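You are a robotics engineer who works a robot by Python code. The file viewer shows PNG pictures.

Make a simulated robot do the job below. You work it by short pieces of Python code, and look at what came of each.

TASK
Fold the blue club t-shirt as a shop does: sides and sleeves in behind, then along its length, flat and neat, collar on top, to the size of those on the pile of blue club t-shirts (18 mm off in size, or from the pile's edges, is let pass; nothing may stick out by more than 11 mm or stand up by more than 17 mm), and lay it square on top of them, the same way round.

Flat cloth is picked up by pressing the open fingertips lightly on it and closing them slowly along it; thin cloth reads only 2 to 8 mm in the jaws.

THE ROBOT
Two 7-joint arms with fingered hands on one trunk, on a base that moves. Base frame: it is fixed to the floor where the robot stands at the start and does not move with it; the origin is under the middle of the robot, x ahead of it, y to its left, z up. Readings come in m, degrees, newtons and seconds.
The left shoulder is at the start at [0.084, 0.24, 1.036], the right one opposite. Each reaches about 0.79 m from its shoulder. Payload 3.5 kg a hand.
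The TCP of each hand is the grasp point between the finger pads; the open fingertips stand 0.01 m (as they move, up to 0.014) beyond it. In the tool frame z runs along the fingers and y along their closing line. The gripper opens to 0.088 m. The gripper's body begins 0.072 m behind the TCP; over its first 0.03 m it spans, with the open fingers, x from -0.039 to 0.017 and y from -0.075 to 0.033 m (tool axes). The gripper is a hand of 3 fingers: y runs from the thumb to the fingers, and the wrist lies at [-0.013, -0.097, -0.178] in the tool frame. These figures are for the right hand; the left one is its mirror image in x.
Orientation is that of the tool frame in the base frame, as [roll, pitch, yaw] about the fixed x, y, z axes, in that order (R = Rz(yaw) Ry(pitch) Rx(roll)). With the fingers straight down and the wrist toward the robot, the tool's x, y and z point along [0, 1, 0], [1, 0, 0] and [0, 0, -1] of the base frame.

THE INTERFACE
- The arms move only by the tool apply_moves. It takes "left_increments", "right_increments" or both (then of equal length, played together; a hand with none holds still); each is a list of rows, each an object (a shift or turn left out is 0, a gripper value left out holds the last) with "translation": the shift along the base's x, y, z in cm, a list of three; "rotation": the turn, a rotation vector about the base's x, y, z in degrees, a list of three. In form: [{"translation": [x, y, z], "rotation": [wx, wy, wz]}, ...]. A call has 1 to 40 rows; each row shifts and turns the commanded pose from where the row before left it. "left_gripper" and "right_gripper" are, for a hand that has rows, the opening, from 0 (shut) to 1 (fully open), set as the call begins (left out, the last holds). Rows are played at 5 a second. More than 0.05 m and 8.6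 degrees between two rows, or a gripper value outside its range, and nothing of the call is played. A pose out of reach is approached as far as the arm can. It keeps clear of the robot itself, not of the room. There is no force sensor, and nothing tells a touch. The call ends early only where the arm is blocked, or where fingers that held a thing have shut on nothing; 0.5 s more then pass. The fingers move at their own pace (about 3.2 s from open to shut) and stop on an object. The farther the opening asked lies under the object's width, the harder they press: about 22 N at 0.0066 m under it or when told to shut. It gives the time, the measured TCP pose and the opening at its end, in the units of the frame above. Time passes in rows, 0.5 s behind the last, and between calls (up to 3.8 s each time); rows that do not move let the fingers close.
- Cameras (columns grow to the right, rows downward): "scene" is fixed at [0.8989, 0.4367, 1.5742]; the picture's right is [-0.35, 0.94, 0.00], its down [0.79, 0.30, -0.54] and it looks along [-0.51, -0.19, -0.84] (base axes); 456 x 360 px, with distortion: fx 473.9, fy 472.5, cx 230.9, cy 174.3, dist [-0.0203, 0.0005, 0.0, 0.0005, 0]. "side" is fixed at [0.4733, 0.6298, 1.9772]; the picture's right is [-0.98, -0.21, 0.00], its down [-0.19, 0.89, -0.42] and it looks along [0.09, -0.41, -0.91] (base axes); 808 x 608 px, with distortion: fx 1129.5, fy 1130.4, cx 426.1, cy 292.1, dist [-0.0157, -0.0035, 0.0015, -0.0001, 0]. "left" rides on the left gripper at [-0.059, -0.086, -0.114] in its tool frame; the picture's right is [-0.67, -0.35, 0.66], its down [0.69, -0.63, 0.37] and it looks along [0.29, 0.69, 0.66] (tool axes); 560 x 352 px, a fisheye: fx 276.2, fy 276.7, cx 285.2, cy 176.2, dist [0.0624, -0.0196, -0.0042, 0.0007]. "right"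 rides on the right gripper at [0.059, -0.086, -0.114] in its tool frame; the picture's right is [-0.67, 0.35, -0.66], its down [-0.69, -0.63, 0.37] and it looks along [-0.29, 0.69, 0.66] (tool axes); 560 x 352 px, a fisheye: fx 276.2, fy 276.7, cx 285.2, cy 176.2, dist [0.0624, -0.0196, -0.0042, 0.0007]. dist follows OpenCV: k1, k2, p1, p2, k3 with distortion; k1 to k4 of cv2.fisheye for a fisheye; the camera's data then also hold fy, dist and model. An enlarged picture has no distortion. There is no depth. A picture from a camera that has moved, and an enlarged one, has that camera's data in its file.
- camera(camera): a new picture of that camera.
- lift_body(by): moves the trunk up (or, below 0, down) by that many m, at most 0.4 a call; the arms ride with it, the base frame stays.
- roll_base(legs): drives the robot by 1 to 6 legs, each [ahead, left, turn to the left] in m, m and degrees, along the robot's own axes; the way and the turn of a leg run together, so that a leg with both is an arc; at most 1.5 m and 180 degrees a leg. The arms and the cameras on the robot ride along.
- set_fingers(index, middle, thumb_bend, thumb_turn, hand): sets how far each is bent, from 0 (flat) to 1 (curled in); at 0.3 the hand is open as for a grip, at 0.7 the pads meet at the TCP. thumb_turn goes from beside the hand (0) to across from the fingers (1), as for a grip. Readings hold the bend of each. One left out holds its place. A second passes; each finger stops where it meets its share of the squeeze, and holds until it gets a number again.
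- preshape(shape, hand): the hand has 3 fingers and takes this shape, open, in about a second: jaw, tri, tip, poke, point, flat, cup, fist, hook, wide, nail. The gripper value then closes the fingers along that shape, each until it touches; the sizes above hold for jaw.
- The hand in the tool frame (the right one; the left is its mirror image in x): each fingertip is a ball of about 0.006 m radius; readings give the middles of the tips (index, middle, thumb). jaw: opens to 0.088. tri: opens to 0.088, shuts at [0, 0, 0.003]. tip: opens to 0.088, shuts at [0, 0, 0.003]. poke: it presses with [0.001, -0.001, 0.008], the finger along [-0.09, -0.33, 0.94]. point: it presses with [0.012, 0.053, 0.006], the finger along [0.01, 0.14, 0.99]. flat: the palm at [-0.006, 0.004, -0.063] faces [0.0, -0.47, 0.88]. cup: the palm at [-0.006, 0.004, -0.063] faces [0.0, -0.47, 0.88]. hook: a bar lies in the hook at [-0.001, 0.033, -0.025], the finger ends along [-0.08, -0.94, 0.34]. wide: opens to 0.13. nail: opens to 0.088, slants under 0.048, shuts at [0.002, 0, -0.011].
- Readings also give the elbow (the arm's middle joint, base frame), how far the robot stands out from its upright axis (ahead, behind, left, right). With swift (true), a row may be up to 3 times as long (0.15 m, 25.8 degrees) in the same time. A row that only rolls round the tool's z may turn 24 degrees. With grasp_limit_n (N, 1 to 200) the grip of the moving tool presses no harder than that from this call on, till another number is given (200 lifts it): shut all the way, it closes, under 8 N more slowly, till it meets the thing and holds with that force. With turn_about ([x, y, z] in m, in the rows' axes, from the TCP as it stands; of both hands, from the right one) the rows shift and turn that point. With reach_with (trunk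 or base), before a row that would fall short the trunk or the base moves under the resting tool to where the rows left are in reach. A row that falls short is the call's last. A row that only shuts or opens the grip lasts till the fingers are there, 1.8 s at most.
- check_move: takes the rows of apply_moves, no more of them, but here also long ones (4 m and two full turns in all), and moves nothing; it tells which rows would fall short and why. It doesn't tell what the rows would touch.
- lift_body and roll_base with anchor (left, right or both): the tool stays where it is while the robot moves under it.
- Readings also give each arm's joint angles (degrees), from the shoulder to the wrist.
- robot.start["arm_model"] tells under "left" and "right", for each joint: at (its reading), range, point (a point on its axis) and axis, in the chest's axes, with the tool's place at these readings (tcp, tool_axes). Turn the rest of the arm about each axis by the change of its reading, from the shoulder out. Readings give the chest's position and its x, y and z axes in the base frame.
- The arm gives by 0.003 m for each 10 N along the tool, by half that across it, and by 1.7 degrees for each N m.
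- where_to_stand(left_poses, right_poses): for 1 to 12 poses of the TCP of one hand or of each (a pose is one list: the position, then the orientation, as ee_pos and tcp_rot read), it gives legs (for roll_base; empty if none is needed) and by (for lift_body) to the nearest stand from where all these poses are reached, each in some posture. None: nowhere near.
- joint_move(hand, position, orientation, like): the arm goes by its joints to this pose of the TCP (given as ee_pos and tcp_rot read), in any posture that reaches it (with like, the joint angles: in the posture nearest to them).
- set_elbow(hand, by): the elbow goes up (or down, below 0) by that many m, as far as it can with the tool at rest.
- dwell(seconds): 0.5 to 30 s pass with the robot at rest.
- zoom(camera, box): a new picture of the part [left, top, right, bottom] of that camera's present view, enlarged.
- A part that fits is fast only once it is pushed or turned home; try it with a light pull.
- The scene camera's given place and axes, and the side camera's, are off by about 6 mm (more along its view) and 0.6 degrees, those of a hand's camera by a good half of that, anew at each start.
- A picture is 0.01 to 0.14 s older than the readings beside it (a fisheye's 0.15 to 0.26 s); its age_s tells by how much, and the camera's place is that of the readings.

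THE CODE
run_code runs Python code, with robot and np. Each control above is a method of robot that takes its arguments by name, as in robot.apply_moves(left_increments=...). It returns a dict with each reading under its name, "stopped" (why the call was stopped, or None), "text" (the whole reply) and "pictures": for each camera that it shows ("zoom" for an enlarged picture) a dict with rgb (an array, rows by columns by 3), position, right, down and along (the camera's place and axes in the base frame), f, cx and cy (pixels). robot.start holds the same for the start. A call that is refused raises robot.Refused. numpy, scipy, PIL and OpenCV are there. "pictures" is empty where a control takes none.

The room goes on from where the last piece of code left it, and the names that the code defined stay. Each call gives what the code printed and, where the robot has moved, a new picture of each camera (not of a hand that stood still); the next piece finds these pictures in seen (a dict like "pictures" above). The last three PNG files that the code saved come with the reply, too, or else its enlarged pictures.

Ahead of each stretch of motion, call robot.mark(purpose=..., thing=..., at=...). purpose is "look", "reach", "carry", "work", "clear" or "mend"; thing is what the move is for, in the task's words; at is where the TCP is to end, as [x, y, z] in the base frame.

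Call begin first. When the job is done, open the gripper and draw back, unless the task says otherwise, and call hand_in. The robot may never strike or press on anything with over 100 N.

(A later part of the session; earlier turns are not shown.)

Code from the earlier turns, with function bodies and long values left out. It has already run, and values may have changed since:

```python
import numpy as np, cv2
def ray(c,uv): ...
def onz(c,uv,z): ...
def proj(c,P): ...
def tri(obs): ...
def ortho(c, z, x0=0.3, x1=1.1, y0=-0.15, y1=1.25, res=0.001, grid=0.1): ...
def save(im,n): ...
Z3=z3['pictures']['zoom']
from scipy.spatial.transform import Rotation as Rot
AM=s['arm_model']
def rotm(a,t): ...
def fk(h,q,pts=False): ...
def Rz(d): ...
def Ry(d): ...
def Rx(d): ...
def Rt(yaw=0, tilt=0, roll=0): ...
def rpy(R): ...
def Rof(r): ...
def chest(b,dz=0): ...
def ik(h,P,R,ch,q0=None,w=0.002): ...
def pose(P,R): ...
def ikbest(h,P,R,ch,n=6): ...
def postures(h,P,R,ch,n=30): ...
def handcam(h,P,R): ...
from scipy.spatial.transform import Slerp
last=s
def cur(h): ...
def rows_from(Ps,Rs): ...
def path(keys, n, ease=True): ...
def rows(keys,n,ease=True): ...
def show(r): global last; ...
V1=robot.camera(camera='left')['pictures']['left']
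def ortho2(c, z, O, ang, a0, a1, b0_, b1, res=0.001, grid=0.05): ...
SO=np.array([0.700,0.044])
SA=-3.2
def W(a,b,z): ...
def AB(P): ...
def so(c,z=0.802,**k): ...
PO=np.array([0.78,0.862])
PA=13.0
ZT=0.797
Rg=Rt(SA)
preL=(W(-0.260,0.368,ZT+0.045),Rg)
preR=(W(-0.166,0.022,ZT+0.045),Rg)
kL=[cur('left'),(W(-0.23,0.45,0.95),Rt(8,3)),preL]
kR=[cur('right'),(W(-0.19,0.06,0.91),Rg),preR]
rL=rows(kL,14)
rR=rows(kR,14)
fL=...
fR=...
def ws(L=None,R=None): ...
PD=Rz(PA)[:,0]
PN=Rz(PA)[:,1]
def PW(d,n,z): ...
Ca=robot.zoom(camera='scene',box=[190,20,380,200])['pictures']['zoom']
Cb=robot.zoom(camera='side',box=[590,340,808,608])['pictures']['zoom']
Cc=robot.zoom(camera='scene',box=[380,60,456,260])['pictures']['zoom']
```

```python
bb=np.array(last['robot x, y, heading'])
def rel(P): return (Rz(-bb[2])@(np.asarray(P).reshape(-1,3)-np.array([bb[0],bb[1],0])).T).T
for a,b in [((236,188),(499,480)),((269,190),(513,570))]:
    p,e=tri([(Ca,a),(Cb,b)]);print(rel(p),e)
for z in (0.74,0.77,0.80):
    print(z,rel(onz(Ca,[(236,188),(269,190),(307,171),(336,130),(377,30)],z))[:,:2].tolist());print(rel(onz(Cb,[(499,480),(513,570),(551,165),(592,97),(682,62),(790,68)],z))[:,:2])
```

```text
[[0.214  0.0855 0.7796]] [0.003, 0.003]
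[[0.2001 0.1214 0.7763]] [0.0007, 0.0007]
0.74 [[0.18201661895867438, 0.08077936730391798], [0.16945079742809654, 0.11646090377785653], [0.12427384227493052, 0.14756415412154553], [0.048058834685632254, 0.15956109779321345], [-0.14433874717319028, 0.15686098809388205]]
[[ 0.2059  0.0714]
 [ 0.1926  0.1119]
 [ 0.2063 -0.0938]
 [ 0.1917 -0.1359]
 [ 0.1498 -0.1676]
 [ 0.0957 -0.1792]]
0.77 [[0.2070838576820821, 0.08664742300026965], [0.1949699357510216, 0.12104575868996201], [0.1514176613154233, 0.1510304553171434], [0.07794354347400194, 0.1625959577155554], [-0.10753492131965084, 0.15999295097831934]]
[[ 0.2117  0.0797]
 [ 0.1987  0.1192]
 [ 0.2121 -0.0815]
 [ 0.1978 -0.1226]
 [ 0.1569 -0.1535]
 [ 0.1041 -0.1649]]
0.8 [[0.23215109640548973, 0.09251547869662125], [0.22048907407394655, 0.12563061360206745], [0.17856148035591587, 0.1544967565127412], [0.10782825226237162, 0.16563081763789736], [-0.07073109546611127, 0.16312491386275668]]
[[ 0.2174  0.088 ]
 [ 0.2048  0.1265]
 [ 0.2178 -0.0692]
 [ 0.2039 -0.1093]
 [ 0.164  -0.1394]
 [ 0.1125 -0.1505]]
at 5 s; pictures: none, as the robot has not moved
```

```python
MD={h:dict(p=np.array(AM[h]['point']),a=np.array(AM[h]['axis'])/np.linalg.norm(AM[h]['axis'],axis=1,keepdims=True),at=np.array(AM[h]['at']),tcp=np.array(AM[h]['tcp']),ax=np.array(AM[h]['tool_axes']).T,rg=np.array(AM[h]['range'])) for h in ('left','right')}
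for h in MD:
    MD[h]['K']=[np.array([[0,-a[2],a[1]],[a[2],0,-a[0]],[-a[1],a[0],0]]) for a in MD[h]['a']];MD[h]['K2']=[K@K for K in MD[h]['K']]
I3=np.eye(3)
def fkJ(h,q):
    m=MD[h];R=I3;t=np.zeros(3);pts=np.zeros((7,3));axs=np.zeros((7,3));th=np.radians(q-m['at'])
    for i in range(7):
        pts[i]=R@m['p'][i]+t;axs[i]=R@m['a'][i]
        R=R@(I3+np.sin(th[i])*m['K'][i]+(1-np.cos(th[i]))*m['K2'][i]);t=pts[i]-R@m['p'][i]
    P=R@m['tcp']+t
    return P,R@m['ax'],np.vstack([np.cross(axs,P-pts).T,0.25*axs.T]),pts
def track(h,q,P,R,ch,it=25,ns=0.6):
    cp,cR=ch;Pc=cR.T@(np.array(P)-cp);Rc=cR.T@R;rg=MD[h]['rg'];q=np.array(q,float)
    for k in range(it+6):
        p,A,J,pts=fkJ(h,q);e=np.r_[Pc-p,0.25*cv2.Rodrigues(Rc@A.T)[0].ravel()]
        Ji=J.T@np.linalg.inv(J@J.T+1e-4*np.eye(6));dq=np.degrees(Ji@e)
        if k<it:
            g=np.exp(-(q-rg[:,0])/20)-np.exp(-(rg[:,1]-q)/20);g[3]=0
            n=np.linalg.svd(J)[2][-1];dq+=n*np.clip((n@g)*30,-ns,ns)
        mx=np.abs(dq).max();q=np.clip(q+dq*min(1,8/max(mx,1e-9)),rg[:,0]+1,rg[:,1]-1)
    p,A,J,pts=fkJ(h,q)
    return q,np.linalg.norm(Pc-p)*1000,np.degrees(np.linalg.norm(cv2.Rodrigues(Rc@A.T)[0])),(cR@pts.T).T+cp
def follow(h,q,seq,verbose=True,nsub=8):
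    # seq: (name,P,R,base(x,y,head),dz)
    prev=None;res=[]
    for nm,P,R,b,dz in seq:
        worst=0;mm=999
        if prev is None: steps=[(P,R,np.array(b),dz)]*3
        else:
            sl=Slerp([0,1],Rot.from_matrix([prev[1],R]))
            steps=[(prev[0]+(P-prev[0])*u,sl(u).as_matrix(),prev[2]+(np.array(b)-prev[2])*u,prev[3]+(dz-prev[3])*u) for u in np.linspace(0,1,nsub+1)[1:]]
        for Pp,Rp,bp,dzp in steps:
            q,ep,er,pts=track(h,q,Pp,Rp,chest(bp,dzp),it=10)
            if prev is not None: worst=max(worst,ep+4*er)
            mm=min(mm,np.min(np.minimum(q-MD[h]['rg'][:,0],MD[h]['rg'][:,1]-q)))
        prev=(np.array(P),R,np.array(b),dz);res.append((q,worst,mm,pts))
        if verbose: print(f'{nm:10s} q',np.round(q).astype(int).tolist(),f'err {worst:.0f} marg {mm:.0f} elbow',np.round(pts[3],2),'wrist',np.round(pts[5],2))
    return res
B1=(0.0076,0.2422,-3.2);B2=(0.16,0.235,-3.2);B3=(0.12,0.40,-3.2);B4=(0.165,0.44,32)
seqR=[('hem',W(-.166,.022,.81),Rt(SA),B1,0),('over',W(-.03,.022,.82),Rt(SA),B1,0),('up',W(-.03,.022,.9),Rt(SA),B2,0),('far hem',W(.166,.022,.81),Rt(SA),B2,0),('over',W(.03,.022,.82),Rt(SA),B2,0),
 ('hem2',W(-.07,.015,.81),Rt(SA-90),B3,0),('top',W(-.07,.25,1.03),Rt(SA-90),B3,0),('collar',W(-.07,.48,.83),Rt(SA-90),B3,0),
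 ('fold',W(-.065,.255,.81),Rt(SA-90),B3,0),('lift',W(-.065,.45,1.12),Rt(SA-90),B3,0),('swing',np.array([.72,.70,1.13]),Rt(-30,30),(0.15,0.42,15),0),('far high',PW(.11,-.065,1.11),Rt(13,52),B4,0),('near',PW(-.12,-.065,.875),Rt(13,35),B4,0)]
print('right natural');follow('right',[84,63,-72,124,73,-92,110],seqR)
print('right flipped');follow('right',[132,55,-130,123,-148,55,-81],seqR)
seqL=[('sleeve',W(-.26,.368,.81),Rt(SA),B1,0),('over',W(.07,.368,.82),Rt(SA),B1,0),('up',W(.07,.368,.9),Rt(SA),B2,0),('far slv',W(.262,.368,.81),Rt(SA,15),B2,0),('over',W(-.07,.368,.83),Rt(SA,15),B2,0),
 ('hem2',W(.07,.015,.81),Rt(SA-90),B3,0),('top',W(.07,.25,1.03),Rt(SA-90),B3,0),('collar',W(.07,.48,.83),Rt(SA-90),B3,0),
 ('fold',W(.065,.255,.81),Rt(SA-90),B3,0),('lift',W(.065,.45,1.12),Rt(SA-90),B3,0),('swing',np.array([.785,.81,1.13]),Rt(-30,30),(0.15,0.42,15),0),('far high',PW(.11,.065,1.11),Rt(13,52),B4,0),('near',PW(-.12,.065,.875),Rt(13,35),B4,0)]
print('left natural');follow('left',[63,71,-53,140,75,-107,118],seqL);
```

```text
right natural
hem        q [79, 61, -65, 122, 74, -98, 111] err 0 marg 22 elbow [ 0.33 -0.2   1.  ] wrist [0.44 0.07 0.99]
over       q [82, 48, -57, 87, 72, -87, 83] err 0 marg 26 elbow [ 0.37 -0.14  0.98] wrist [0.57 0.06 1.  ]
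up         q [92, 67, -63, 127, 92, -104, 114] err 0 marg 17 elbow [ 0.48 -0.21  1.07] wrist [0.57 0.06 1.08]
far hem    q [84, 42, -58, 72, 71, -80, 73] err 0 marg 22 elbow [ 0.54 -0.12  0.98] wrist [0.77 0.05 0.99]
over       q [77, 57, -58, 112, 75, -97, 101] err 0 marg 32 elbow [ 0.49 -0.19  0.98] wrist [0.63 0.06 1.  ]
hem2       q [132, 56, -139, 105, 119, -87, 171] err 36 marg 1 elbow [0.46 0.03 1.19] wrist [0.62 0.16 0.99]
top        q [159, 23, -136, 75, 163, -119, 171] err 113 marg 1 elbow [0.42 0.23 1.29] wrist [0.64 0.4  1.21]
collar     q [121, -19, -111, 13, 163, -143, 171] err 358 marg 1 elbow [0.44 0.38 1.04] wrist [0.65 0.58 1.03]
fold       q [-43, -22, -146, 3, 78, -88, -57] err 1364 marg 1 elbow [-0.02  0.32  0.89] wrist [-0.21  0.45  0.72]
lift       q [133, -4, 4, 12, 163, -163, 2] err 1742 marg 1 elbow [0.46 0.32 1.17] wrist [0.69 0.46 1.28]
swing      q [150, -22, 146, 10, 163, -163, 157] err 851 marg 1 elbow [0.43 0.5  1.15] wrist [0.53 0.75 1.24]
far high   q [115, 6, 146, 3, 163, -92, 75] err 1102 marg 1 elbow [0.6  0.53 1.06] wrist [0.78 0.75 1.09]
near       q [169, -22, 146, 143, 62, -8, -106] err 1088 marg 1 elbow [0.35 0.57 1.21] wrist [0.58 0.43 1.12]
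right flipped
hem        q [124, 59, -120, 122, -148, 64, -89] err 0 marg 16 elbow [ 0.35 -0.14  1.16] wrist [0.44 0.07 0.99]
over       q [111, 52, -103, 87, -130, 58, -121] err 0 marg 18 elbow [ 0.38 -0.13  1.1 ] wrist [0.57 0.06 1.  ]
up         q [119, 71, -96, 127, -140, 82, -113] err 0 marg 17 elbow [ 0.47 -0.2   1.16] wrist [0.57 0.06 1.08]
far hem    q [108, 46, -103, 72, -122, 54, -129] err 0 marg 22 elbow [ 0.55 -0.11  1.09] wrist [0.77 0.05 0.99]
over       q [112, 62, -104, 113, -144, 68, -107] err 0 marg 20 elbow [ 0.51 -0.17  1.12] wrist [0.63 0.06 1.  ]
hem2       q [115, 66, -114, 106, -133, 110, -64] err 0 marg 18 elbow [ 0.45 -0.02  1.13] wrist [0.62 0.16 0.99]
top        q [148, 32, -114, 78, -111, 137, -85] err 0 marg 22 elbow [0.46 0.18 1.26] wrist [0.64 0.39 1.21]
collar     q [124, -19, -118, 15, -111, 136, -87] err 51 marg 4 elbow [0.44 0.38 1.05] wrist [0.64 0.59 1.03]
fold       q [121, 26, -110, 82, -116, 116, -55] err 19 marg 4 elbow [0.52 0.18 1.12] wrist [0.64 0.4  0.99]
lift       q [155, -11, -144, 17, -125, 163, -163] err 188 marg 1 elbow [0.4  0.38 1.19] wrist [0.59 0.58 1.28]
swing      q [144, -17, -132, 4, -123, 122, -142] err 135 marg 2 elbow [0.44 0.5  1.13] wrist [0.55 0.75 1.23]
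far high   q [163, -22, -77, 3, -93, 123, -171] err 1001 marg 1 elbow [0.32 0.58 1.18] wrist [0.29 0.83 1.32]
near       q [48, -22, -18, 95, 91, 91, -167] err 1428 marg 1 elbow [0.42 0.5  0.81] wrist [0.51 0.72 0.96]
left natural
sleeve     q [58, 75, -49, 143, 73, -102, 113] err 0 marg 1 elbow [0.3  0.72 0.99] wrist [0.37 0.44 0.99]
over       q [86, 37, -49, 48, 72, -72, 49] err 0 marg 9 elbow [0.43 0.54 0.99] wrist [0.69 0.43 1.  ]
up         q [81, 64, -50, 104, 87, -96, 85] err 0 marg 40 elbow [0.53 0.65 1.02] wrist [0.69 0.43 1.08]
far slv    q [83, 36, -51, 47, 54, -52, 50] err 0 marg 45 elbow [0.58 0.53 0.97] wrist [0.84 0.42 0.96]
over       q [46, 67, -37, 143, 55, -105, 107] err 7 marg 1 elbow [0.44 0.71 0.93] wrist [0.52 0.44 0.98]
hem2       q [105, -13, -54, 12, 108, -58, -37] err 142 marg 8 elbow [0.48 0.43 1.01] wrist [0.69 0.24 0.97]
top        q [122, 11, -52, 12, 137, -103, -27] err 120 marg 10 elbow [0.52 0.51 1.13] wrist [0.78 0.4  1.2 ]
collar     q [82, 32, -24, 45, 118, -112, -34] err 16 marg 9 elbow [0.54 0.68 0.96] wrist [0.81 0.62 1.01]
fold       q [99, 4, -27, 15, 100, -89, -43] err 9 marg 13 elbow [0.53 0.51 1.01] wrist [0.79 0.39 0.99]
lift       q [125, 28, -5, 7, 112, -138, -19] err 21 marg 5 elbow [0.52 0.61 1.19] wrist [0.79 0.59 1.29]
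swing      q [90, 46, -6, 64, 103, -91, 5] err 2 marg 9 elbow [0.43 0.88 1.04] wrist [0.64 0.91 1.24]
far high   q [105, 22, -33, 29, 49, -23, 15] err 0 marg 27 elbow [0.41 0.85 1.07] wrist [0.67 0.92 1.14]
near       q [57, 51, -37, 111, 32, -59, 67] err 0 marg 33 elbow [0.21 0.97 0.9 ] wrist [0.47 0.87 0.97]
at 5 s; pictures: none, as the robot has not moved
```

```python
chn=(np.array(last['chest position']),np.array(last['chest axes']).T)
RgL=Rt(SA+12)
tgt=W(-0.255,0.370,0.875)
q1,ep,er,pts=track('left',[62,73,-52,139,78,-108,120],tgt,RgL,chn);print(np.round(q1),ep,er)
q0=np.array(last['left_joint angles'])
for u in np.linspace(0,1,9):
    p,A,J,pts=fkJ('left',q0+(q1-q0)*u);pts=(chn[1]@pts.T).T+chn[0]
    print(round(u,2),chn[1]@p+chn[0],'elbow',pts[3],'wrist',pts[5])
print(np.round(track('left',q1,W(-0.262,0.370,0.81),RgL,chn)[0]))
print('bottles',ray(V1,[(190,346),(226,347)]),V1['position'])
```

```text
[  81.   80.  -58.  143.   93. -112.  132.] 6.574999408194903 1.1864836502068474
0.0 [0.5821 0.7279 1.1254] elbow [0.2131 0.7267 1.1705] wrist [0.4703 0.6657 1.2829]
0.12 [0.5602 0.7435 1.0973] elbow [0.1942 0.7408 1.1573] wrist [0.4553 0.6727 1.2559]
0.25 [0.5458 0.7435 1.0563] elbow [0.1845 0.753  1.136 ] wrist [0.4475 0.6725 1.219 ]
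0.38 [0.5394 0.7229 1.0095] elbow [0.1861 0.7615 1.1103] wrist [0.4457 0.6587 1.1777]
0.5 [0.5378 0.6809 0.9645] elbow [0.1993 0.7646 1.0847] wrist [0.4465 0.6282 1.1379]
0.62 [0.5353 0.6214 0.9276] elbow [0.223  0.7612 1.0636] wrist [0.4443 0.5826 1.1047]
0.75 [0.5255 0.5525 0.9015] elbow [0.2544 0.7505 1.0509] wrist [0.4333 0.5277 1.0805]
0.88 [0.5043 0.4851 0.8852] elbow [0.2895 0.7329 1.0497] wrist [0.4098 0.4725 1.0643]
1.0 [0.472  0.4305 0.8755] elbow [0.3236 0.7091 1.0611] wrist [0.3742 0.4264 1.0533]
[  69.   75.  -61.  143.   78. -111.  133.]
bottles [[-0.1981  0.8717 -0.4483]
 [-0.1672  0.8182 -0.55  ]] [0.5034 0.4081 1.2177]
at 5 s; pictures: none, as the robot has not moved
```

```python
for yw in (15,20,25,30):
    for P in (W(-0.245,0.362,0.865),W(-0.257,0.362,0.81)):
        q,ep,er,pts=track('left',[66,68,-55,139,85,-120,140],P,Rt(SA+yw),chn,it=12);print(yw,np.round(q),round(ep,1),round(er,1),pts[3])
```

```text
15 [  78.   74.  -56.  141.   94. -120.  138.] 0.0 0.0 [0.3397 0.6963 1.0357]
15 [  69.   71.  -60.  142.   81. -118.  139.] 0.0 0.0 [0.3337 0.6977 0.9978]
20 [  80.   73.  -59.  141.   98. -125.  147.] 0.0 0.0 [0.3478 0.6888 1.0395]
20 [  72.   70.  -63.  142.   85. -123.  148.] 0.0 0.0 [0.3429 0.6899 1.0012]
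25 [  83.   71.  -62.  140.  102. -129.  155.] 0.0 0.0 [0.3556 0.6811 1.0447]
25 [  74.   68.  -65.  141.   90. -128.  157.] 0.0 0.0 [0.3515 0.6819 1.0041]
30 [  87.   70.  -65.  139.  106. -133.  163.] 0.0 0.0 [0.3628 0.6732 1.0514]
30 [  77.   67.  -68.  140.   95. -133.  166.] 0.0 0.0 [0.3599 0.6737 1.0088]
at 5 s; pictures: none, as the robot has not moved
```

```python
RgL=Rt(SA+15)
preR=(W(-0.166,0.022,ZT+0.05),Rg)
robot.mark(purpose='reach',thing='near hem corner of the blue club t-shirt',at=preR[0].tolist())
r=robot.apply_moves(right_increments=rows([cur('right'),(W(-0.19,0.055,0.905),Rg),preR],9),right_gripper=0.5);show(r)
pL=W(-0.250,0.364,0.868)
robot.mark(purpose='reach',thing='near sleeve of the blue club t-shirt',at=pL.tolist())
r=robot.joint_move(hand='left',position=pL.tolist(),orientation=rpy(RgL).tolist(),like=[76,74,-56,141,92,-120,138]);show(r)
print(r['right_fingertips'],r['left_fingertips'])
```

```text
t 8.2 stopped None
left [0.5857, 0.7292, 1.1219] [169.8, 0.0, 124.8] w 0.0878 bend [0.3, 0.3, 0.3, 0.97] q [-29.2, 119.0, 69.0, 82.7, 105.8, -96.5, 79.2] el [0.212, 0.727, 1.17]
right [0.5342, 0.0744, 0.8483] [-179.8, -0.2, 86.7] w 0.0437 bend [0.5, 0.5, 0.5, 1.0] q [107.4, 66.7, -91.7, 123.6, -148.3, 82.0, -112.0] el [0.334, -0.191, 1.111]
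base [0.0075, 0.2421, -3.2] chest [0.0653, 0.2408, 1.0414] trunk [-0.128, 0.327]
t 11.3 stopped None
left [0.4705, 0.4203, 0.8679] [179.8, 0.2, 101.9] w 0.0878 bend [0.3, 0.3, 0.3, 0.97] q [79.5, 75.6, -56.9, 143.4, 95.4, -119.7, 139.7] el [0.336, 0.699, 1.046]
right [0.5343, 0.0743, 0.8487] [-179.8, -0.2, 86.7] w 0.0437 bend [0.5, 0.5, 0.5, 1.0] q [107.4, 66.6, -91.6, 123.6, -148.2, 82.1, -112.1] el [0.334, -0.191, 1.111]
base [0.0075, 0.2421, -3.2] chest [0.0654, 0.2402, 1.0414] trunk [-0.128, 0.327]
[[0.0043, 0.0286, 0.0025], [-0.0094, 0.0283, 0.0031], [-0.0003, -0.0293, 0.0013]] [[-0.0051, 0.0489, 0.0027], [0.0092, 0.0504, 0.0032], [-0.0006, -0.0504, 0.0013]]
at 11 s; pictures: scene, right, left, side
```

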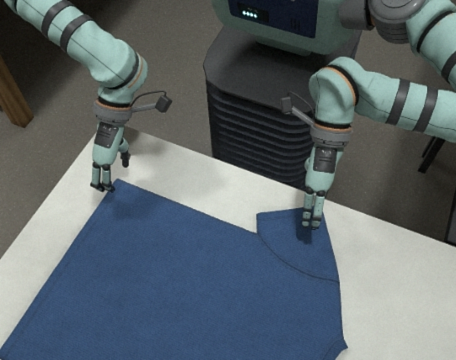

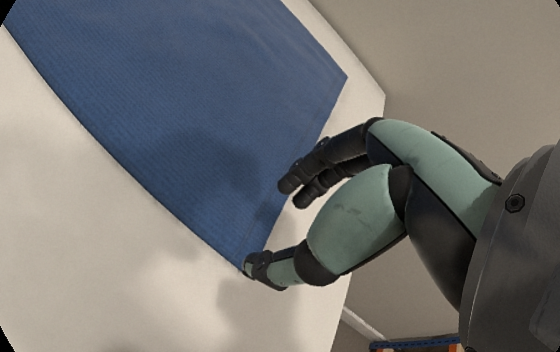

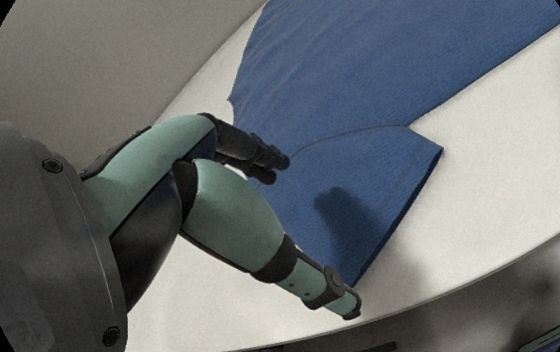

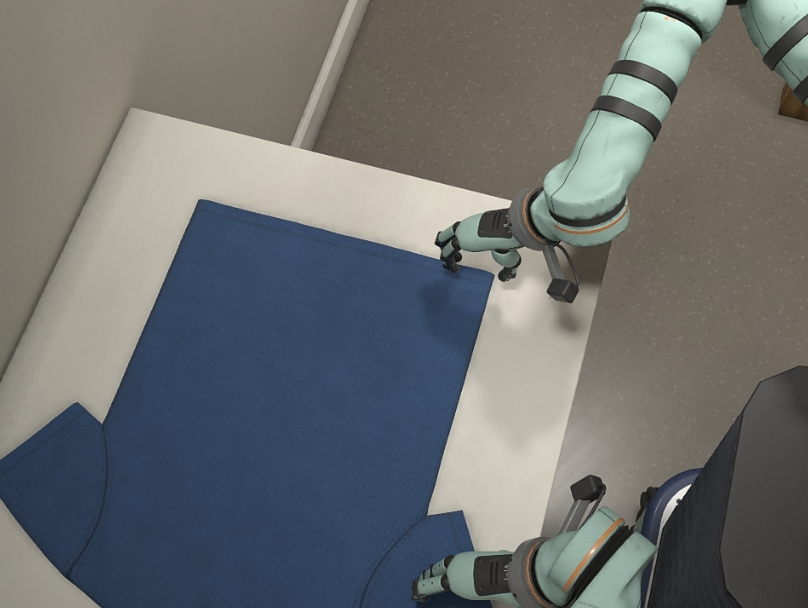

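```python
Lh=seen['left'];Rh=seen['right']
Lz=robot.zoom(camera='left',box=[290,110,470,310])['pictures']['zoom']
Rz_=robot.zoom(camera='right',box=[160,160,320,320])['pictures']['zoom']
A1=ortho2(Lz,0.802,SO,SA,-0.31,-0.15,0.25,0.43,res=0.0003,grid=0.02)
A2=ortho2(Rz_,0.802,SO,SA,-0.24,-0.08,-0.04,0.14,res=0.0003,grid=0.02)
n=min(A1.shape[0],A2.shape[0]);save(np.hstack([A1[:n],A2[:n]]),'a.png');save(np.hstack([Lz['rgb'],Rz_['rgb']]),'b.png')
```

```text
at 11 s; pictures: a.png, b.png
```

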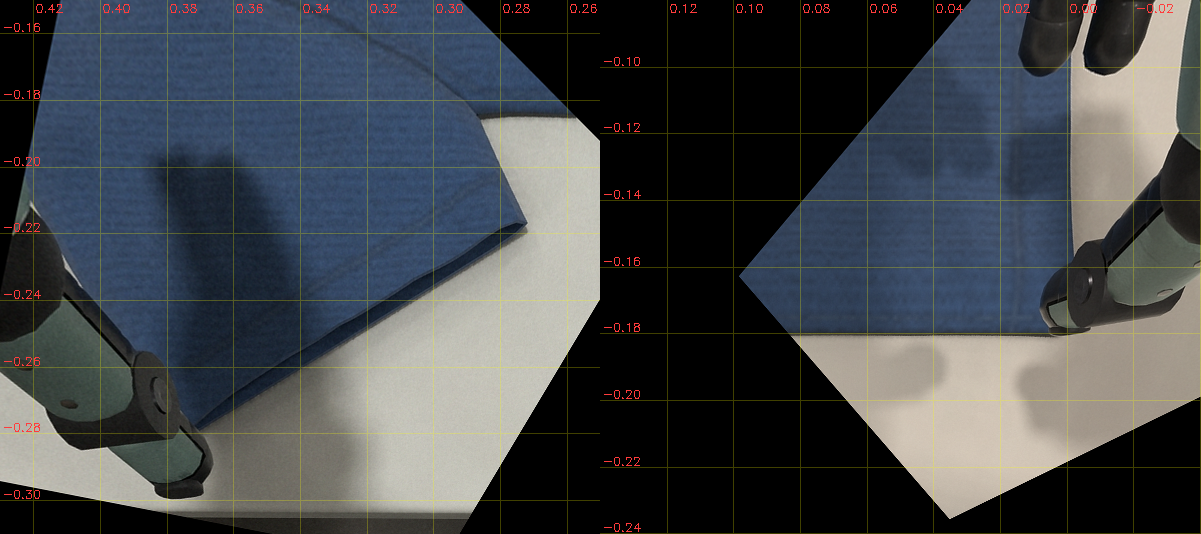

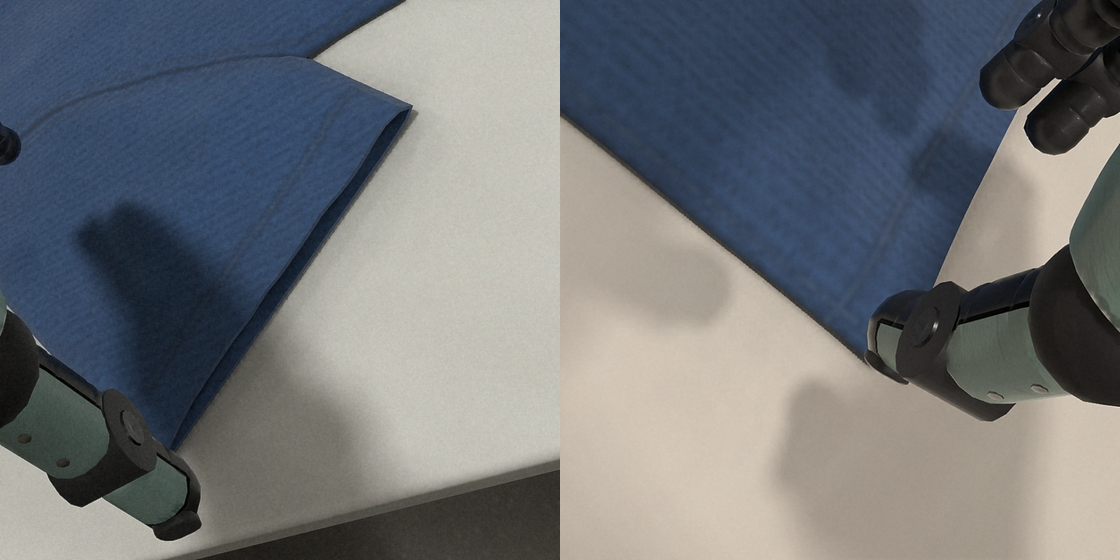

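```python
cmd={'left':(pL.copy(),RgL),'right':(preR[0].copy(),Rg)}
def go(L=None,R=None,n=8,ease=True,check=False,**kw):
    # L,R: lists of key poses after the present commanded pose
    a={}
    if L is not None: a['left_increments']=rows([cmd['left']]+L,n,ease)
    if R is not None: a['right_increments']=rows([cmd['right']]+R,n,ease)
    if check:
        print(robot.check_move(**a)['text']);return
    r=robot.apply_moves(**a,**kw)
    if L is not None: cmd['left']=(np.array(L[-1][0],float),L[-1][1])
    if R is not None: cmd['right']=(np.array(R[-1][0],float),R[-1][1])
    show(r);err();return r
def err():
    for h in ('left','right'):
        P,R=cur(h);print(' ',h,'ab',AB(P)[0],'meas-cmd mm',np.round((P-cmd[h][0])*1000,1),'rot',np.round(Rot.from_matrix(R@cmd[h][1].T).as_rotvec(degrees=True),1),'tips z',np.round((R@np.array(last[h+'_fingertips']).T)[2]+P[2],4))
RL1=Rt(SA+15,2);RR1=Rt(SA,2)
gL=W(-0.263,0.370,0.811);gR=W(-0.173,0.022,0.811)
go(L=[(gL+[0.003,0,0.02],RL1),(gL,RL1)],R=[(gR+[0,0,0.015],RR1),(gR,RR1)],n=7,check=True)
```

```text
every row is in reach
left fingertips at the last pose, as now bent (base frame): [[0.507, 0.433, 0.811], [0.505, 0.447, 0.81], [0.409, 0.418, 0.808]]
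right fingertips at the last pose, as now bent (base frame): [[0.555, 0.078, 0.81], [0.555, 0.064, 0.81], [0.498, 0.076, 0.809]]
at 11 s; pictures: scene, side
```

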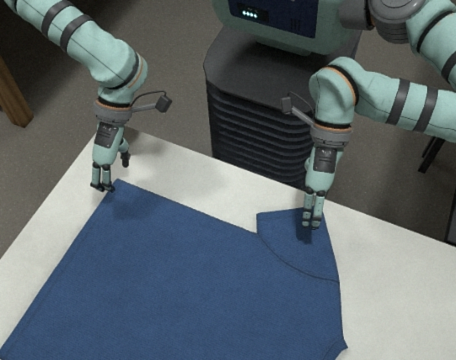

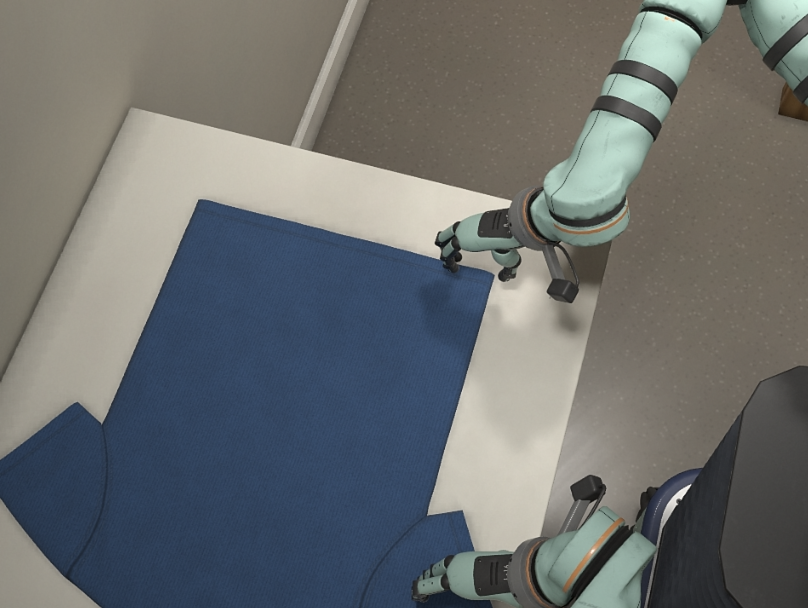

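```python
robot.mark(purpose='reach',thing='near hem corner and sleeve of the blue club t-shirt',at=gR.tolist())
r=go(L=[(gL+[0.003,0,0.02],RL1),(gL,RL1)],R=[(gR+[0,0,0.015],RR1),(gR,RR1)],n=10,left_gripper=0.42,right_gripper=0.42)
def hz(box_l=[230,130,410,310],box_r=[160,130,340,310],name='b.png'):
    a=robot.zoom(camera='left',box=box_l)['pictures']['zoom'];b=robot.zoom(camera='right',box=box_r)['pictures']['zoom']
    save(np.hstack([a['rgb'],b['rgb']]),name);return a,b
Lz2,Rz2=hz()
```

```text
t 14.5 stopped None
left [0.4579, 0.4257, 0.8117] [178.1, -0.1, 101.7] w 0.0357 bend [0.53, 0.53, 0.54, 1.0] q [38.2, 45.0, -23.1, 144.3, 89.4, -157.3, 134.8] el [0.276, 0.65, 0.836]
right [0.5274, 0.075, 0.8128] [178.2, -0.2, 86.7] w 0.0353 bend [0.53, 0.53, 0.54, 1.0] q [103.3, 64.5, -94.2, 125.4, -157.8, 82.5, -106.1] el [0.341, -0.188, 1.091]
base [0.0075, 0.2421, -3.2] chest [0.0656, 0.2384, 1.0411] trunk [-0.128, 0.327]
  left ab [-0.263   0.3676  0.8117] meas-cmd mm [-0.2 -2.4  0.7] rot [ 0.1  0.1 -0.1] tips z [0.8083 0.8096 0.8079]
  right ab [-0.1741  0.0213  0.8128] meas-cmd mm [-1.1 -0.6  1.8] rot [ 0.2  0.2 -0.1] tips z [0.8112 0.8099 0.8094]
at 14 s; pictures: scene, right, left, side, b.png
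```

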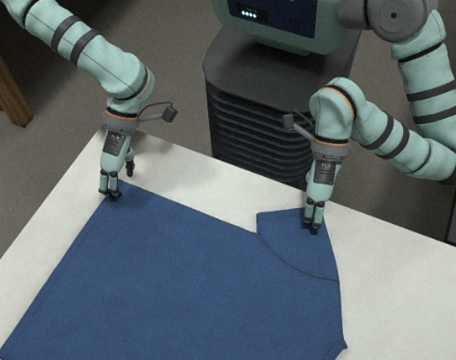

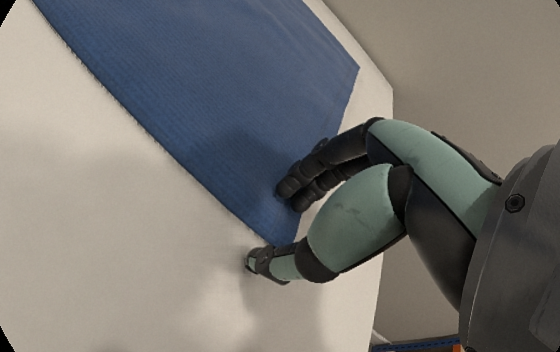

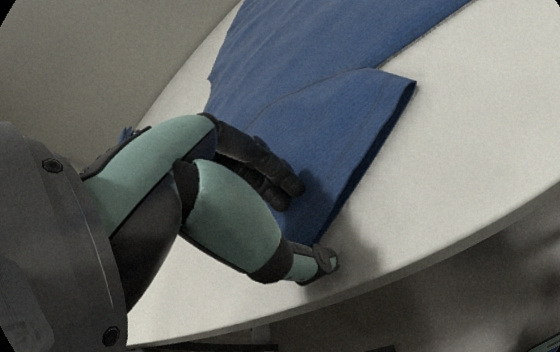

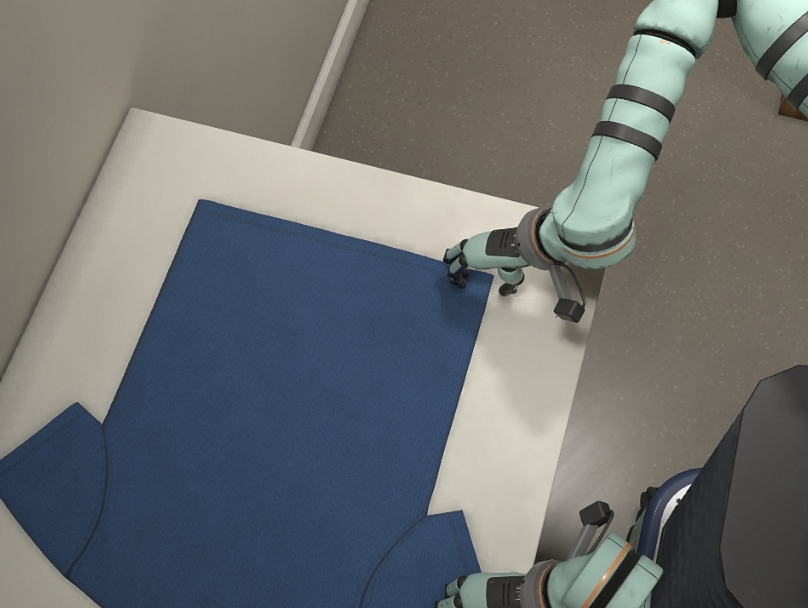

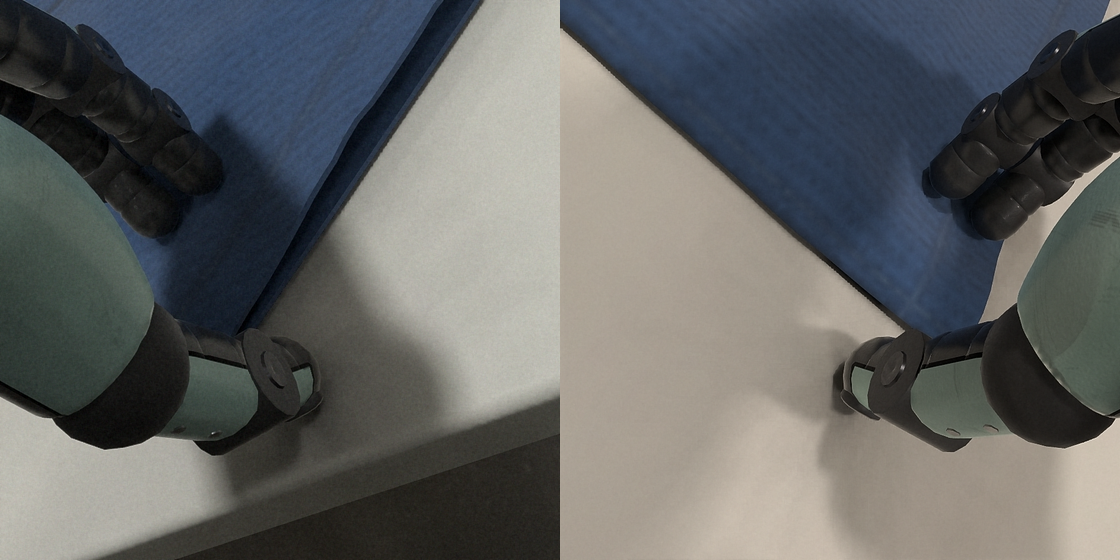

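```python
e1=robot.zoom(camera='scene',box=[370,110,456,250])['pictures']['zoom']
chn=(np.array(last['chest position']),np.array(last['chest axes']).T)
p,A,J,pts=fkJ('left',np.array(last['left_joint angles']));print((chn[1]@pts.T).T+chn[0]);print(last['chest axes'],last['stands out'])
print(proj(e1,[last['left_elbow'],[0.276,0.675,0.79],[0.42,0.667,0.79]]))
```

```text
[[0.1107 0.4075 1.0318]
 [0.1274 0.4728 1.0325]
 [0.1649 0.5297 0.9732]
 [0.2774 0.6478 0.8366]
 [0.3195 0.5726 0.8786]
 [0.3514 0.4156 0.9886]
 [0.3854 0.4226 0.9459]]
[[0.9579, -0.055, -0.2817], [0.0577, 0.9983, 0.0014], [0.2811, -0.0176, 0.9595]] [0.58, 0.24, 0.5, 0.48]
[[410.6385 130.4533]
 [420.3974 173.8067]
 [386.1629 330.5411]]
at 14 s; pictures: 054_zoom.png
```

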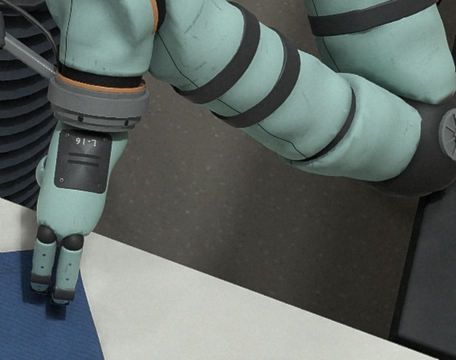

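```python
robot.mark(purpose='mend',thing='left elbow, clear of the side table',at=gL.tolist())
r=robot.set_elbow(hand='left',by=0.14);show(r);err();print(r['chest axes'])
Lz2,Rz2=hz()
```

```text
t 15.3 stopped stopped (left hand): the arm was blocked; the commanded pose is now the measured one
left [0.4572, 0.426, 0.8121] [177.9, -0.2, 101.7] w 0.0357 bend [0.53, 0.53, 0.54, 1.0] q [39.0, 47.0, -24.5, 144.3, 88.4, -154.8, 134.7] el [0.279, 0.657, 0.844]
right [0.5269, 0.0749, 0.813] [178.1, -0.2, 86.7] w 0.0353 bend [0.53, 0.53, 0.54, 1.0] q [103.2, 64.5, -94.2, 125.2, -157.8, 82.4, -106.1] el [0.341, -0.188, 1.091]
base [0.0075, 0.2422, -3.2] chest [0.0646, 0.2381, 1.0416] trunk [-0.128, 0.327]
  left ab [-0.2637  0.3679  0.8121] meas-cmd mm [-0.9 -2.1  1.1] rot [ 0.2 -0.1 -0.1] tips z [0.8087 0.8101 0.8082]
  right ab [-0.1746  0.0212  0.813 ] meas-cmd mm [-1.6 -0.7  2. ] rot [ 0.2  0.1 -0.1] tips z [0.8115 0.8101 0.8096]
[[0.9583, -0.0548, -0.2803], [0.0577, 0.9983, 0.0019], [0.2797, -0.018, 0.9599]]
at 15 s; pictures: scene, side, b.png
```

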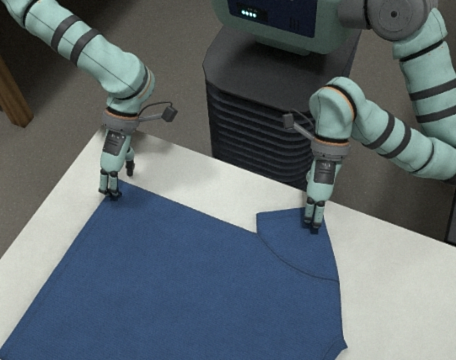

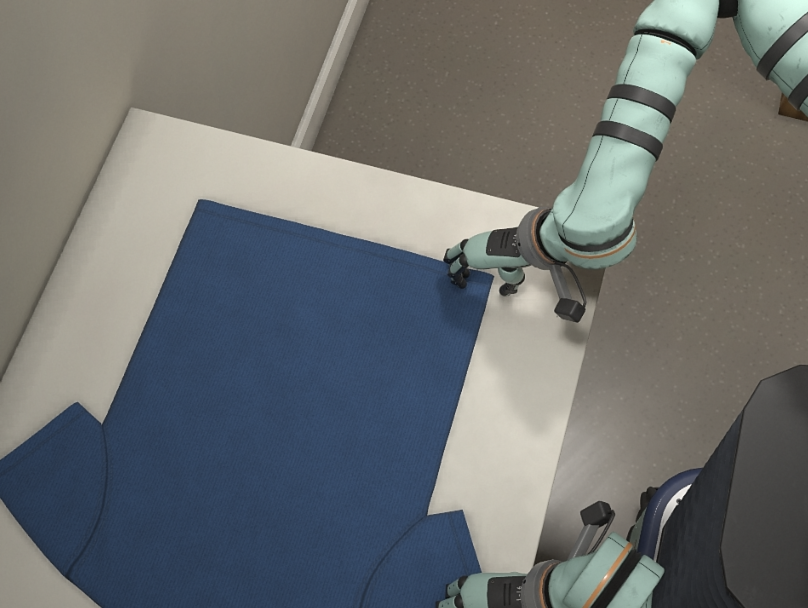

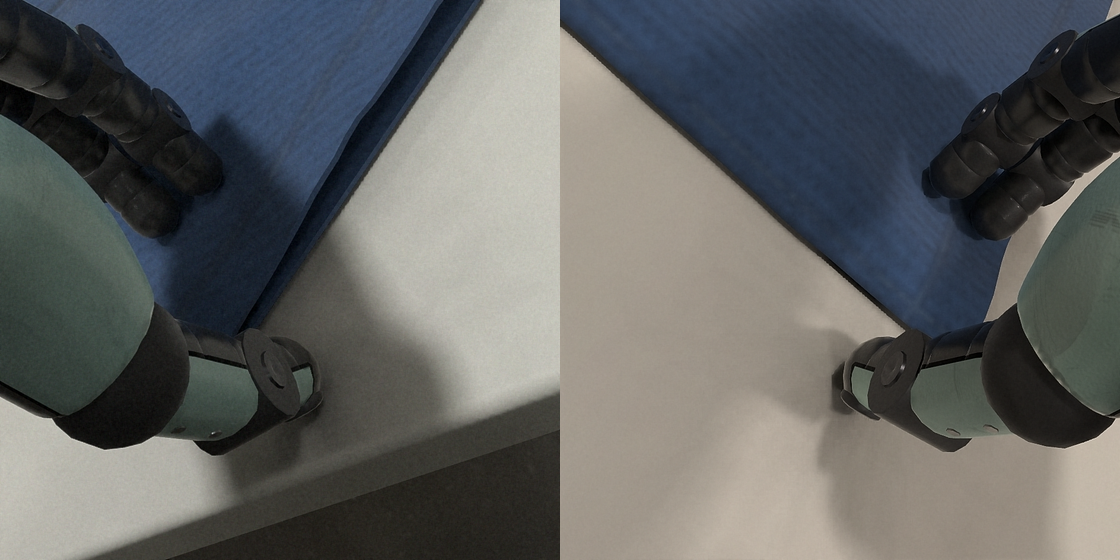

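```python
robot.mark(purpose='mend',thing='left elbow, clear of the side table',at=gL.tolist())
r=robot.roll_base(legs=[[-0.012,-0.045,0]],anchor='both');show(r);err();print(r['chest axes'])
e1=robot.zoom(camera='scene',box=[370,110,456,250])['pictures']['zoom']
```

```text
t 17.1 stopped None
left [0.4578, 0.4281, 0.8114] [178.1, 0.1, 101.8] w 0.0361 bend [0.53, 0.53, 0.54, 1.0] q [31.0, 48.6, -12.2, 142.2, 79.5, -140.2, 113.8] el [0.23, 0.633, 0.839]
right [0.5275, 0.0782, 0.8133] [178.2, 0.0, 86.7] w 0.0353 bend [0.53, 0.53, 0.54, 1.0] q [105.1, 55.4, -93.5, 119.2, -156.9, 85.6, -105.5] el [0.355, -0.192, 1.087]
base [-0.003, 0.1998, -3.1] chest [0.051, 0.1973, 1.0414] trunk [-0.128, 0.327]
  left ab [-0.2633  0.37    0.8114] meas-cmd mm [-0.3 -0.   0.4] rot [-0.1  0.1 -0. ] tips z [0.808  0.8093 0.8076]
  right ab [-0.1741  0.0245  0.8133] meas-cmd mm [-1.   2.6  2.3] rot [ 0.   0.2 -0.1] tips z [0.8117 0.8104 0.8099]
[[0.958, -0.0554, -0.2812], [0.0574, 0.9983, -0.001], [0.2808, -0.0152, 0.9596]]
at 17 s; pictures: scene, right, side, 060_zoom.png
```

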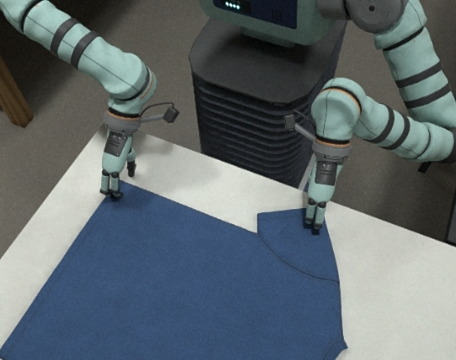

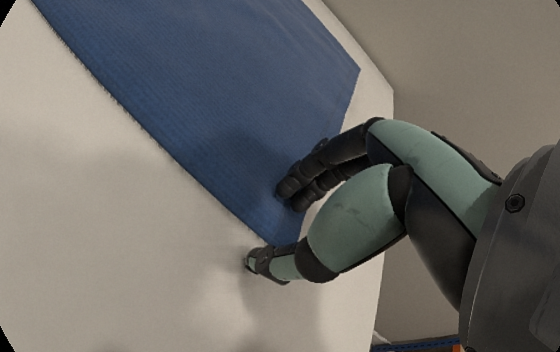

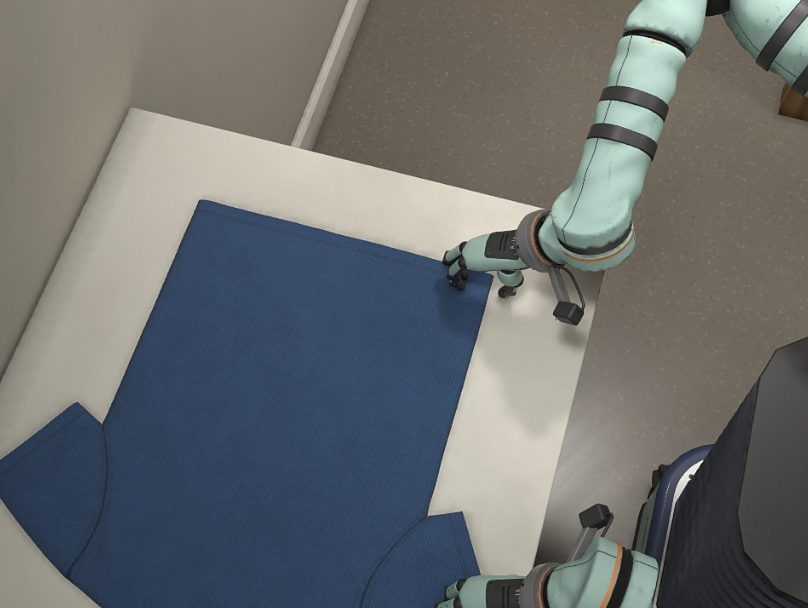

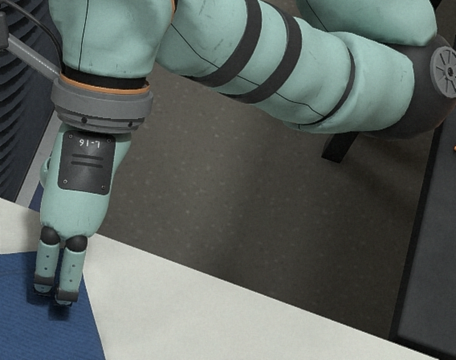

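```python
e2=robot.zoom(camera='scene',box=[396,140,456,200])['pictures']['zoom']
def warp(src,dst):
    h,w=dst['rgb'].shape[:2];uu,vv=np.meshgrid(np.arange(w),np.arange(h))
    d=ray(dst,np.stack([uu.ravel(),vv.ravel()],1));uv=proj(src,dst['position']+d).astype(np.float32)
    return cv2.remap(src['rgb'],uv[:,0].reshape(h,w),uv[:,1].reshape(h,w),cv2.INTER_CUBIC)
save(np.clip(np.hstack([warp(Z3,e2),warp(Cc,e2),e2['rgb']]).astype(float)*1.8,0,255).astype(np.uint8),'c.png')
print(onz(e1,[(455,150)],0.8),onz(Cc,[(455,195)],0.8),onz(Z3,[(455,232)],0.8))
```

```text
[[0.2522 0.6944 0.8   ]] [[0.2524 0.6941 0.8   ]] [[0.2507 0.6937 0.8   ]]
at 17 s; pictures: c.png
```

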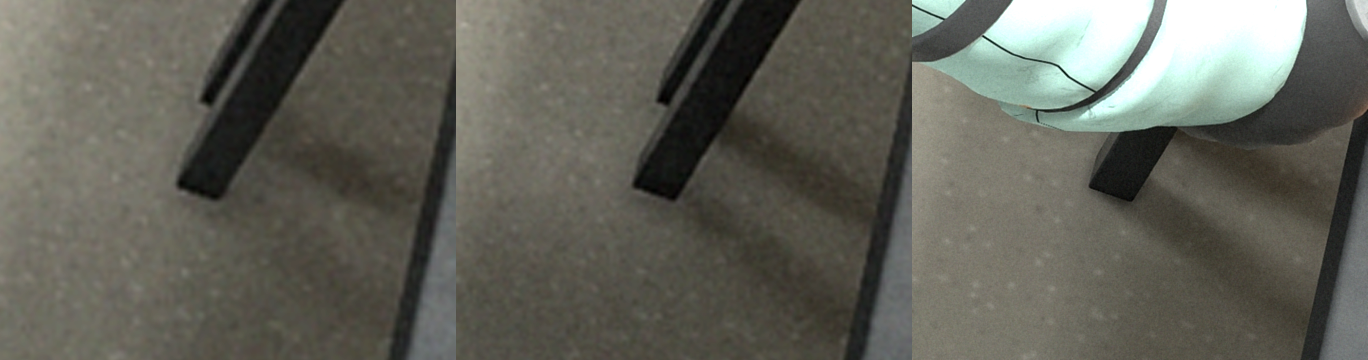

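```python
def chnow(): return (np.array(last['chest position']),np.array(last['chest axes']).T)
def selfmotion(h,sign,n=14,step=6):
    q=np.array(last[h+'_joint angles'],float);ch=chnow();p,A,J,pts=fkJ(h,q);P=ch[1]@p+ch[0];R=ch[1]@A;prev=None
    for k in range(n):
        p,A,J,pts=fkJ(h,q);nv=np.linalg.svd(J)[2][-1]
        if prev is None:
            dz=(ch[1]@(fkJ(h,q+nv)[3][3]-pts[3]))[2];nv*=np.sign(dz)*sign
        elif nv@prev<0: nv=-nv
        prev=nv;q,ep,er,pts=track(h,q+nv*step,P,R,ch,it=0);print(np.round(q).astype(int).tolist(),np.round(pts[3],3),round(ep,1))
selfmotion('left',1,16,7)
```

```text
[32, 53, -15, 142, 79, -136, 115] [0.235 0.646 0.858] 0.0
[34, 58, -18, 142, 79, -132, 117] [0.239 0.658 0.877] 0.0
[36, 62, -21, 143, 78, -128, 118] [0.244 0.668 0.897] 0.0
[38, 66, -24, 143, 78, -124, 120] [0.248 0.676 0.916] 0.0
[40, 69, -28, 143, 77, -120, 121] [0.252 0.682 0.935] 0.0
[43, 73, -32, 143, 76, -117, 122] [0.255 0.687 0.953] 0.0
[46, 75, -36, 143, 76, -113, 123] [0.259 0.69  0.97 ] 0.9
[50, 78, -40, 143, 75, -111, 124] [0.262 0.691 0.986] 2.1
[53, 80, -45, 143, 74, -108, 125] [0.265 0.692 1.   ] 3.2
[57, 82, -49, 143, 73, -105, 126] [0.268 0.692 1.013] 4.4
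[61, 83, -54, 143, 73, -103, 127] [0.27  0.691 1.025] 5.5
[65, 85, -59, 143, 72, -101, 128] [0.273 0.69  1.036] 6.6
[70, 86, -64, 143, 71, -99, 129] [0.275 0.689 1.046] 7.6
[74, 86, -69, 143, 70, -98, 130] [0.277 0.687 1.056] 8.5
[78, 87, -74, 143, 70, -96, 130] [0.279 0.686 1.065] 9.2
[82, 87, -79, 143, 69, -95, 131] [0.281 0.684 1.073] 9.8
at 17 s; pictures: none, as the robot has not moved
```

```python
r=robot.set_elbow(hand='left',by=0.075);show(r);print(r['chest axes'])
if r['stopped'] is None:
    cmd['left']=(cur('left')[0],RL1);cmd['right']=(cur('right')[0],RR1)
    robot.mark(purpose='reach',thing='near hem corner and sleeve of the blue club t-shirt',at=(cmd['right'][0]-[0,0,0.004]).tolist())
    r=go(L=[(cmd['left'][0]-[0,0,0.003],RL1)],R=[(cmd['right'][0]-[0,0,0.004],RR1)],n=2)
    Lz2,Rz2=hz()
```

```text
t 18.0 stopped None
left [0.4576, 0.4277, 0.8118] [178.1, 0.0, 101.8] w 0.0361 bend [0.53, 0.53, 0.54, 1.0] q [37.1, 64.4, -22.9, 142.7, 78.3, -125.7, 119.4] el [0.246, 0.674, 0.91]
right [0.5274, 0.0778, 0.8132] [178.2, -0.1, 86.7] w 0.0353 bend [0.53, 0.53, 0.54, 1.0] q [105.2, 55.5, -93.5, 119.3, -156.8, 85.6, -105.5] el [0.355, -0.192, 1.087]
base [-0.003, 0.1998, -3.1] chest [0.0511, 0.1969, 1.0409] trunk [-0.128, 0.327]
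[[0.9579, -0.0553, -0.2817], [0.0575, 0.9983, -0.0005], [0.2813, -0.0157, 0.9595]]
t 18.5 stopped None
left [0.4577, 0.4278, 0.8109] [178.0, 0.1, 101.8] w 0.0357 bend [0.53, 0.53, 0.54, 1.0] q [36.7, 64.2, -22.8, 142.5, 77.7, -125.2, 118.9] el [0.245, 0.674, 0.908]
right [0.5273, 0.078, 0.8112] [178.1, -0.1, 86.7] w 0.0355 bend [0.53, 0.53, 0.54, 1.0] q [104.9, 55.3, -93.6, 119.1, -157.2, 85.5, -105.2] el [0.356, -0.192, 1.085]
base [-0.003, 0.1998, -3.1] chest [0.0504, 0.1967, 1.0412] trunk [-0.128, 0.327]
  left ab [-0.2633  0.3697  0.8109] meas-cmd mm [0.1 0.1 2.1] rot [-0.1 -0.  -0. ] tips z [0.8075 0.8088 0.807 ]
  right ab [-0.1743  0.0243  0.8112] meas-cmd mm [-0.1  0.2  2. ] rot [ 0.1  0.1 -0.1] tips z [0.8097 0.8083 0.8078]
at 19 s; pictures: scene, side, b.png
```

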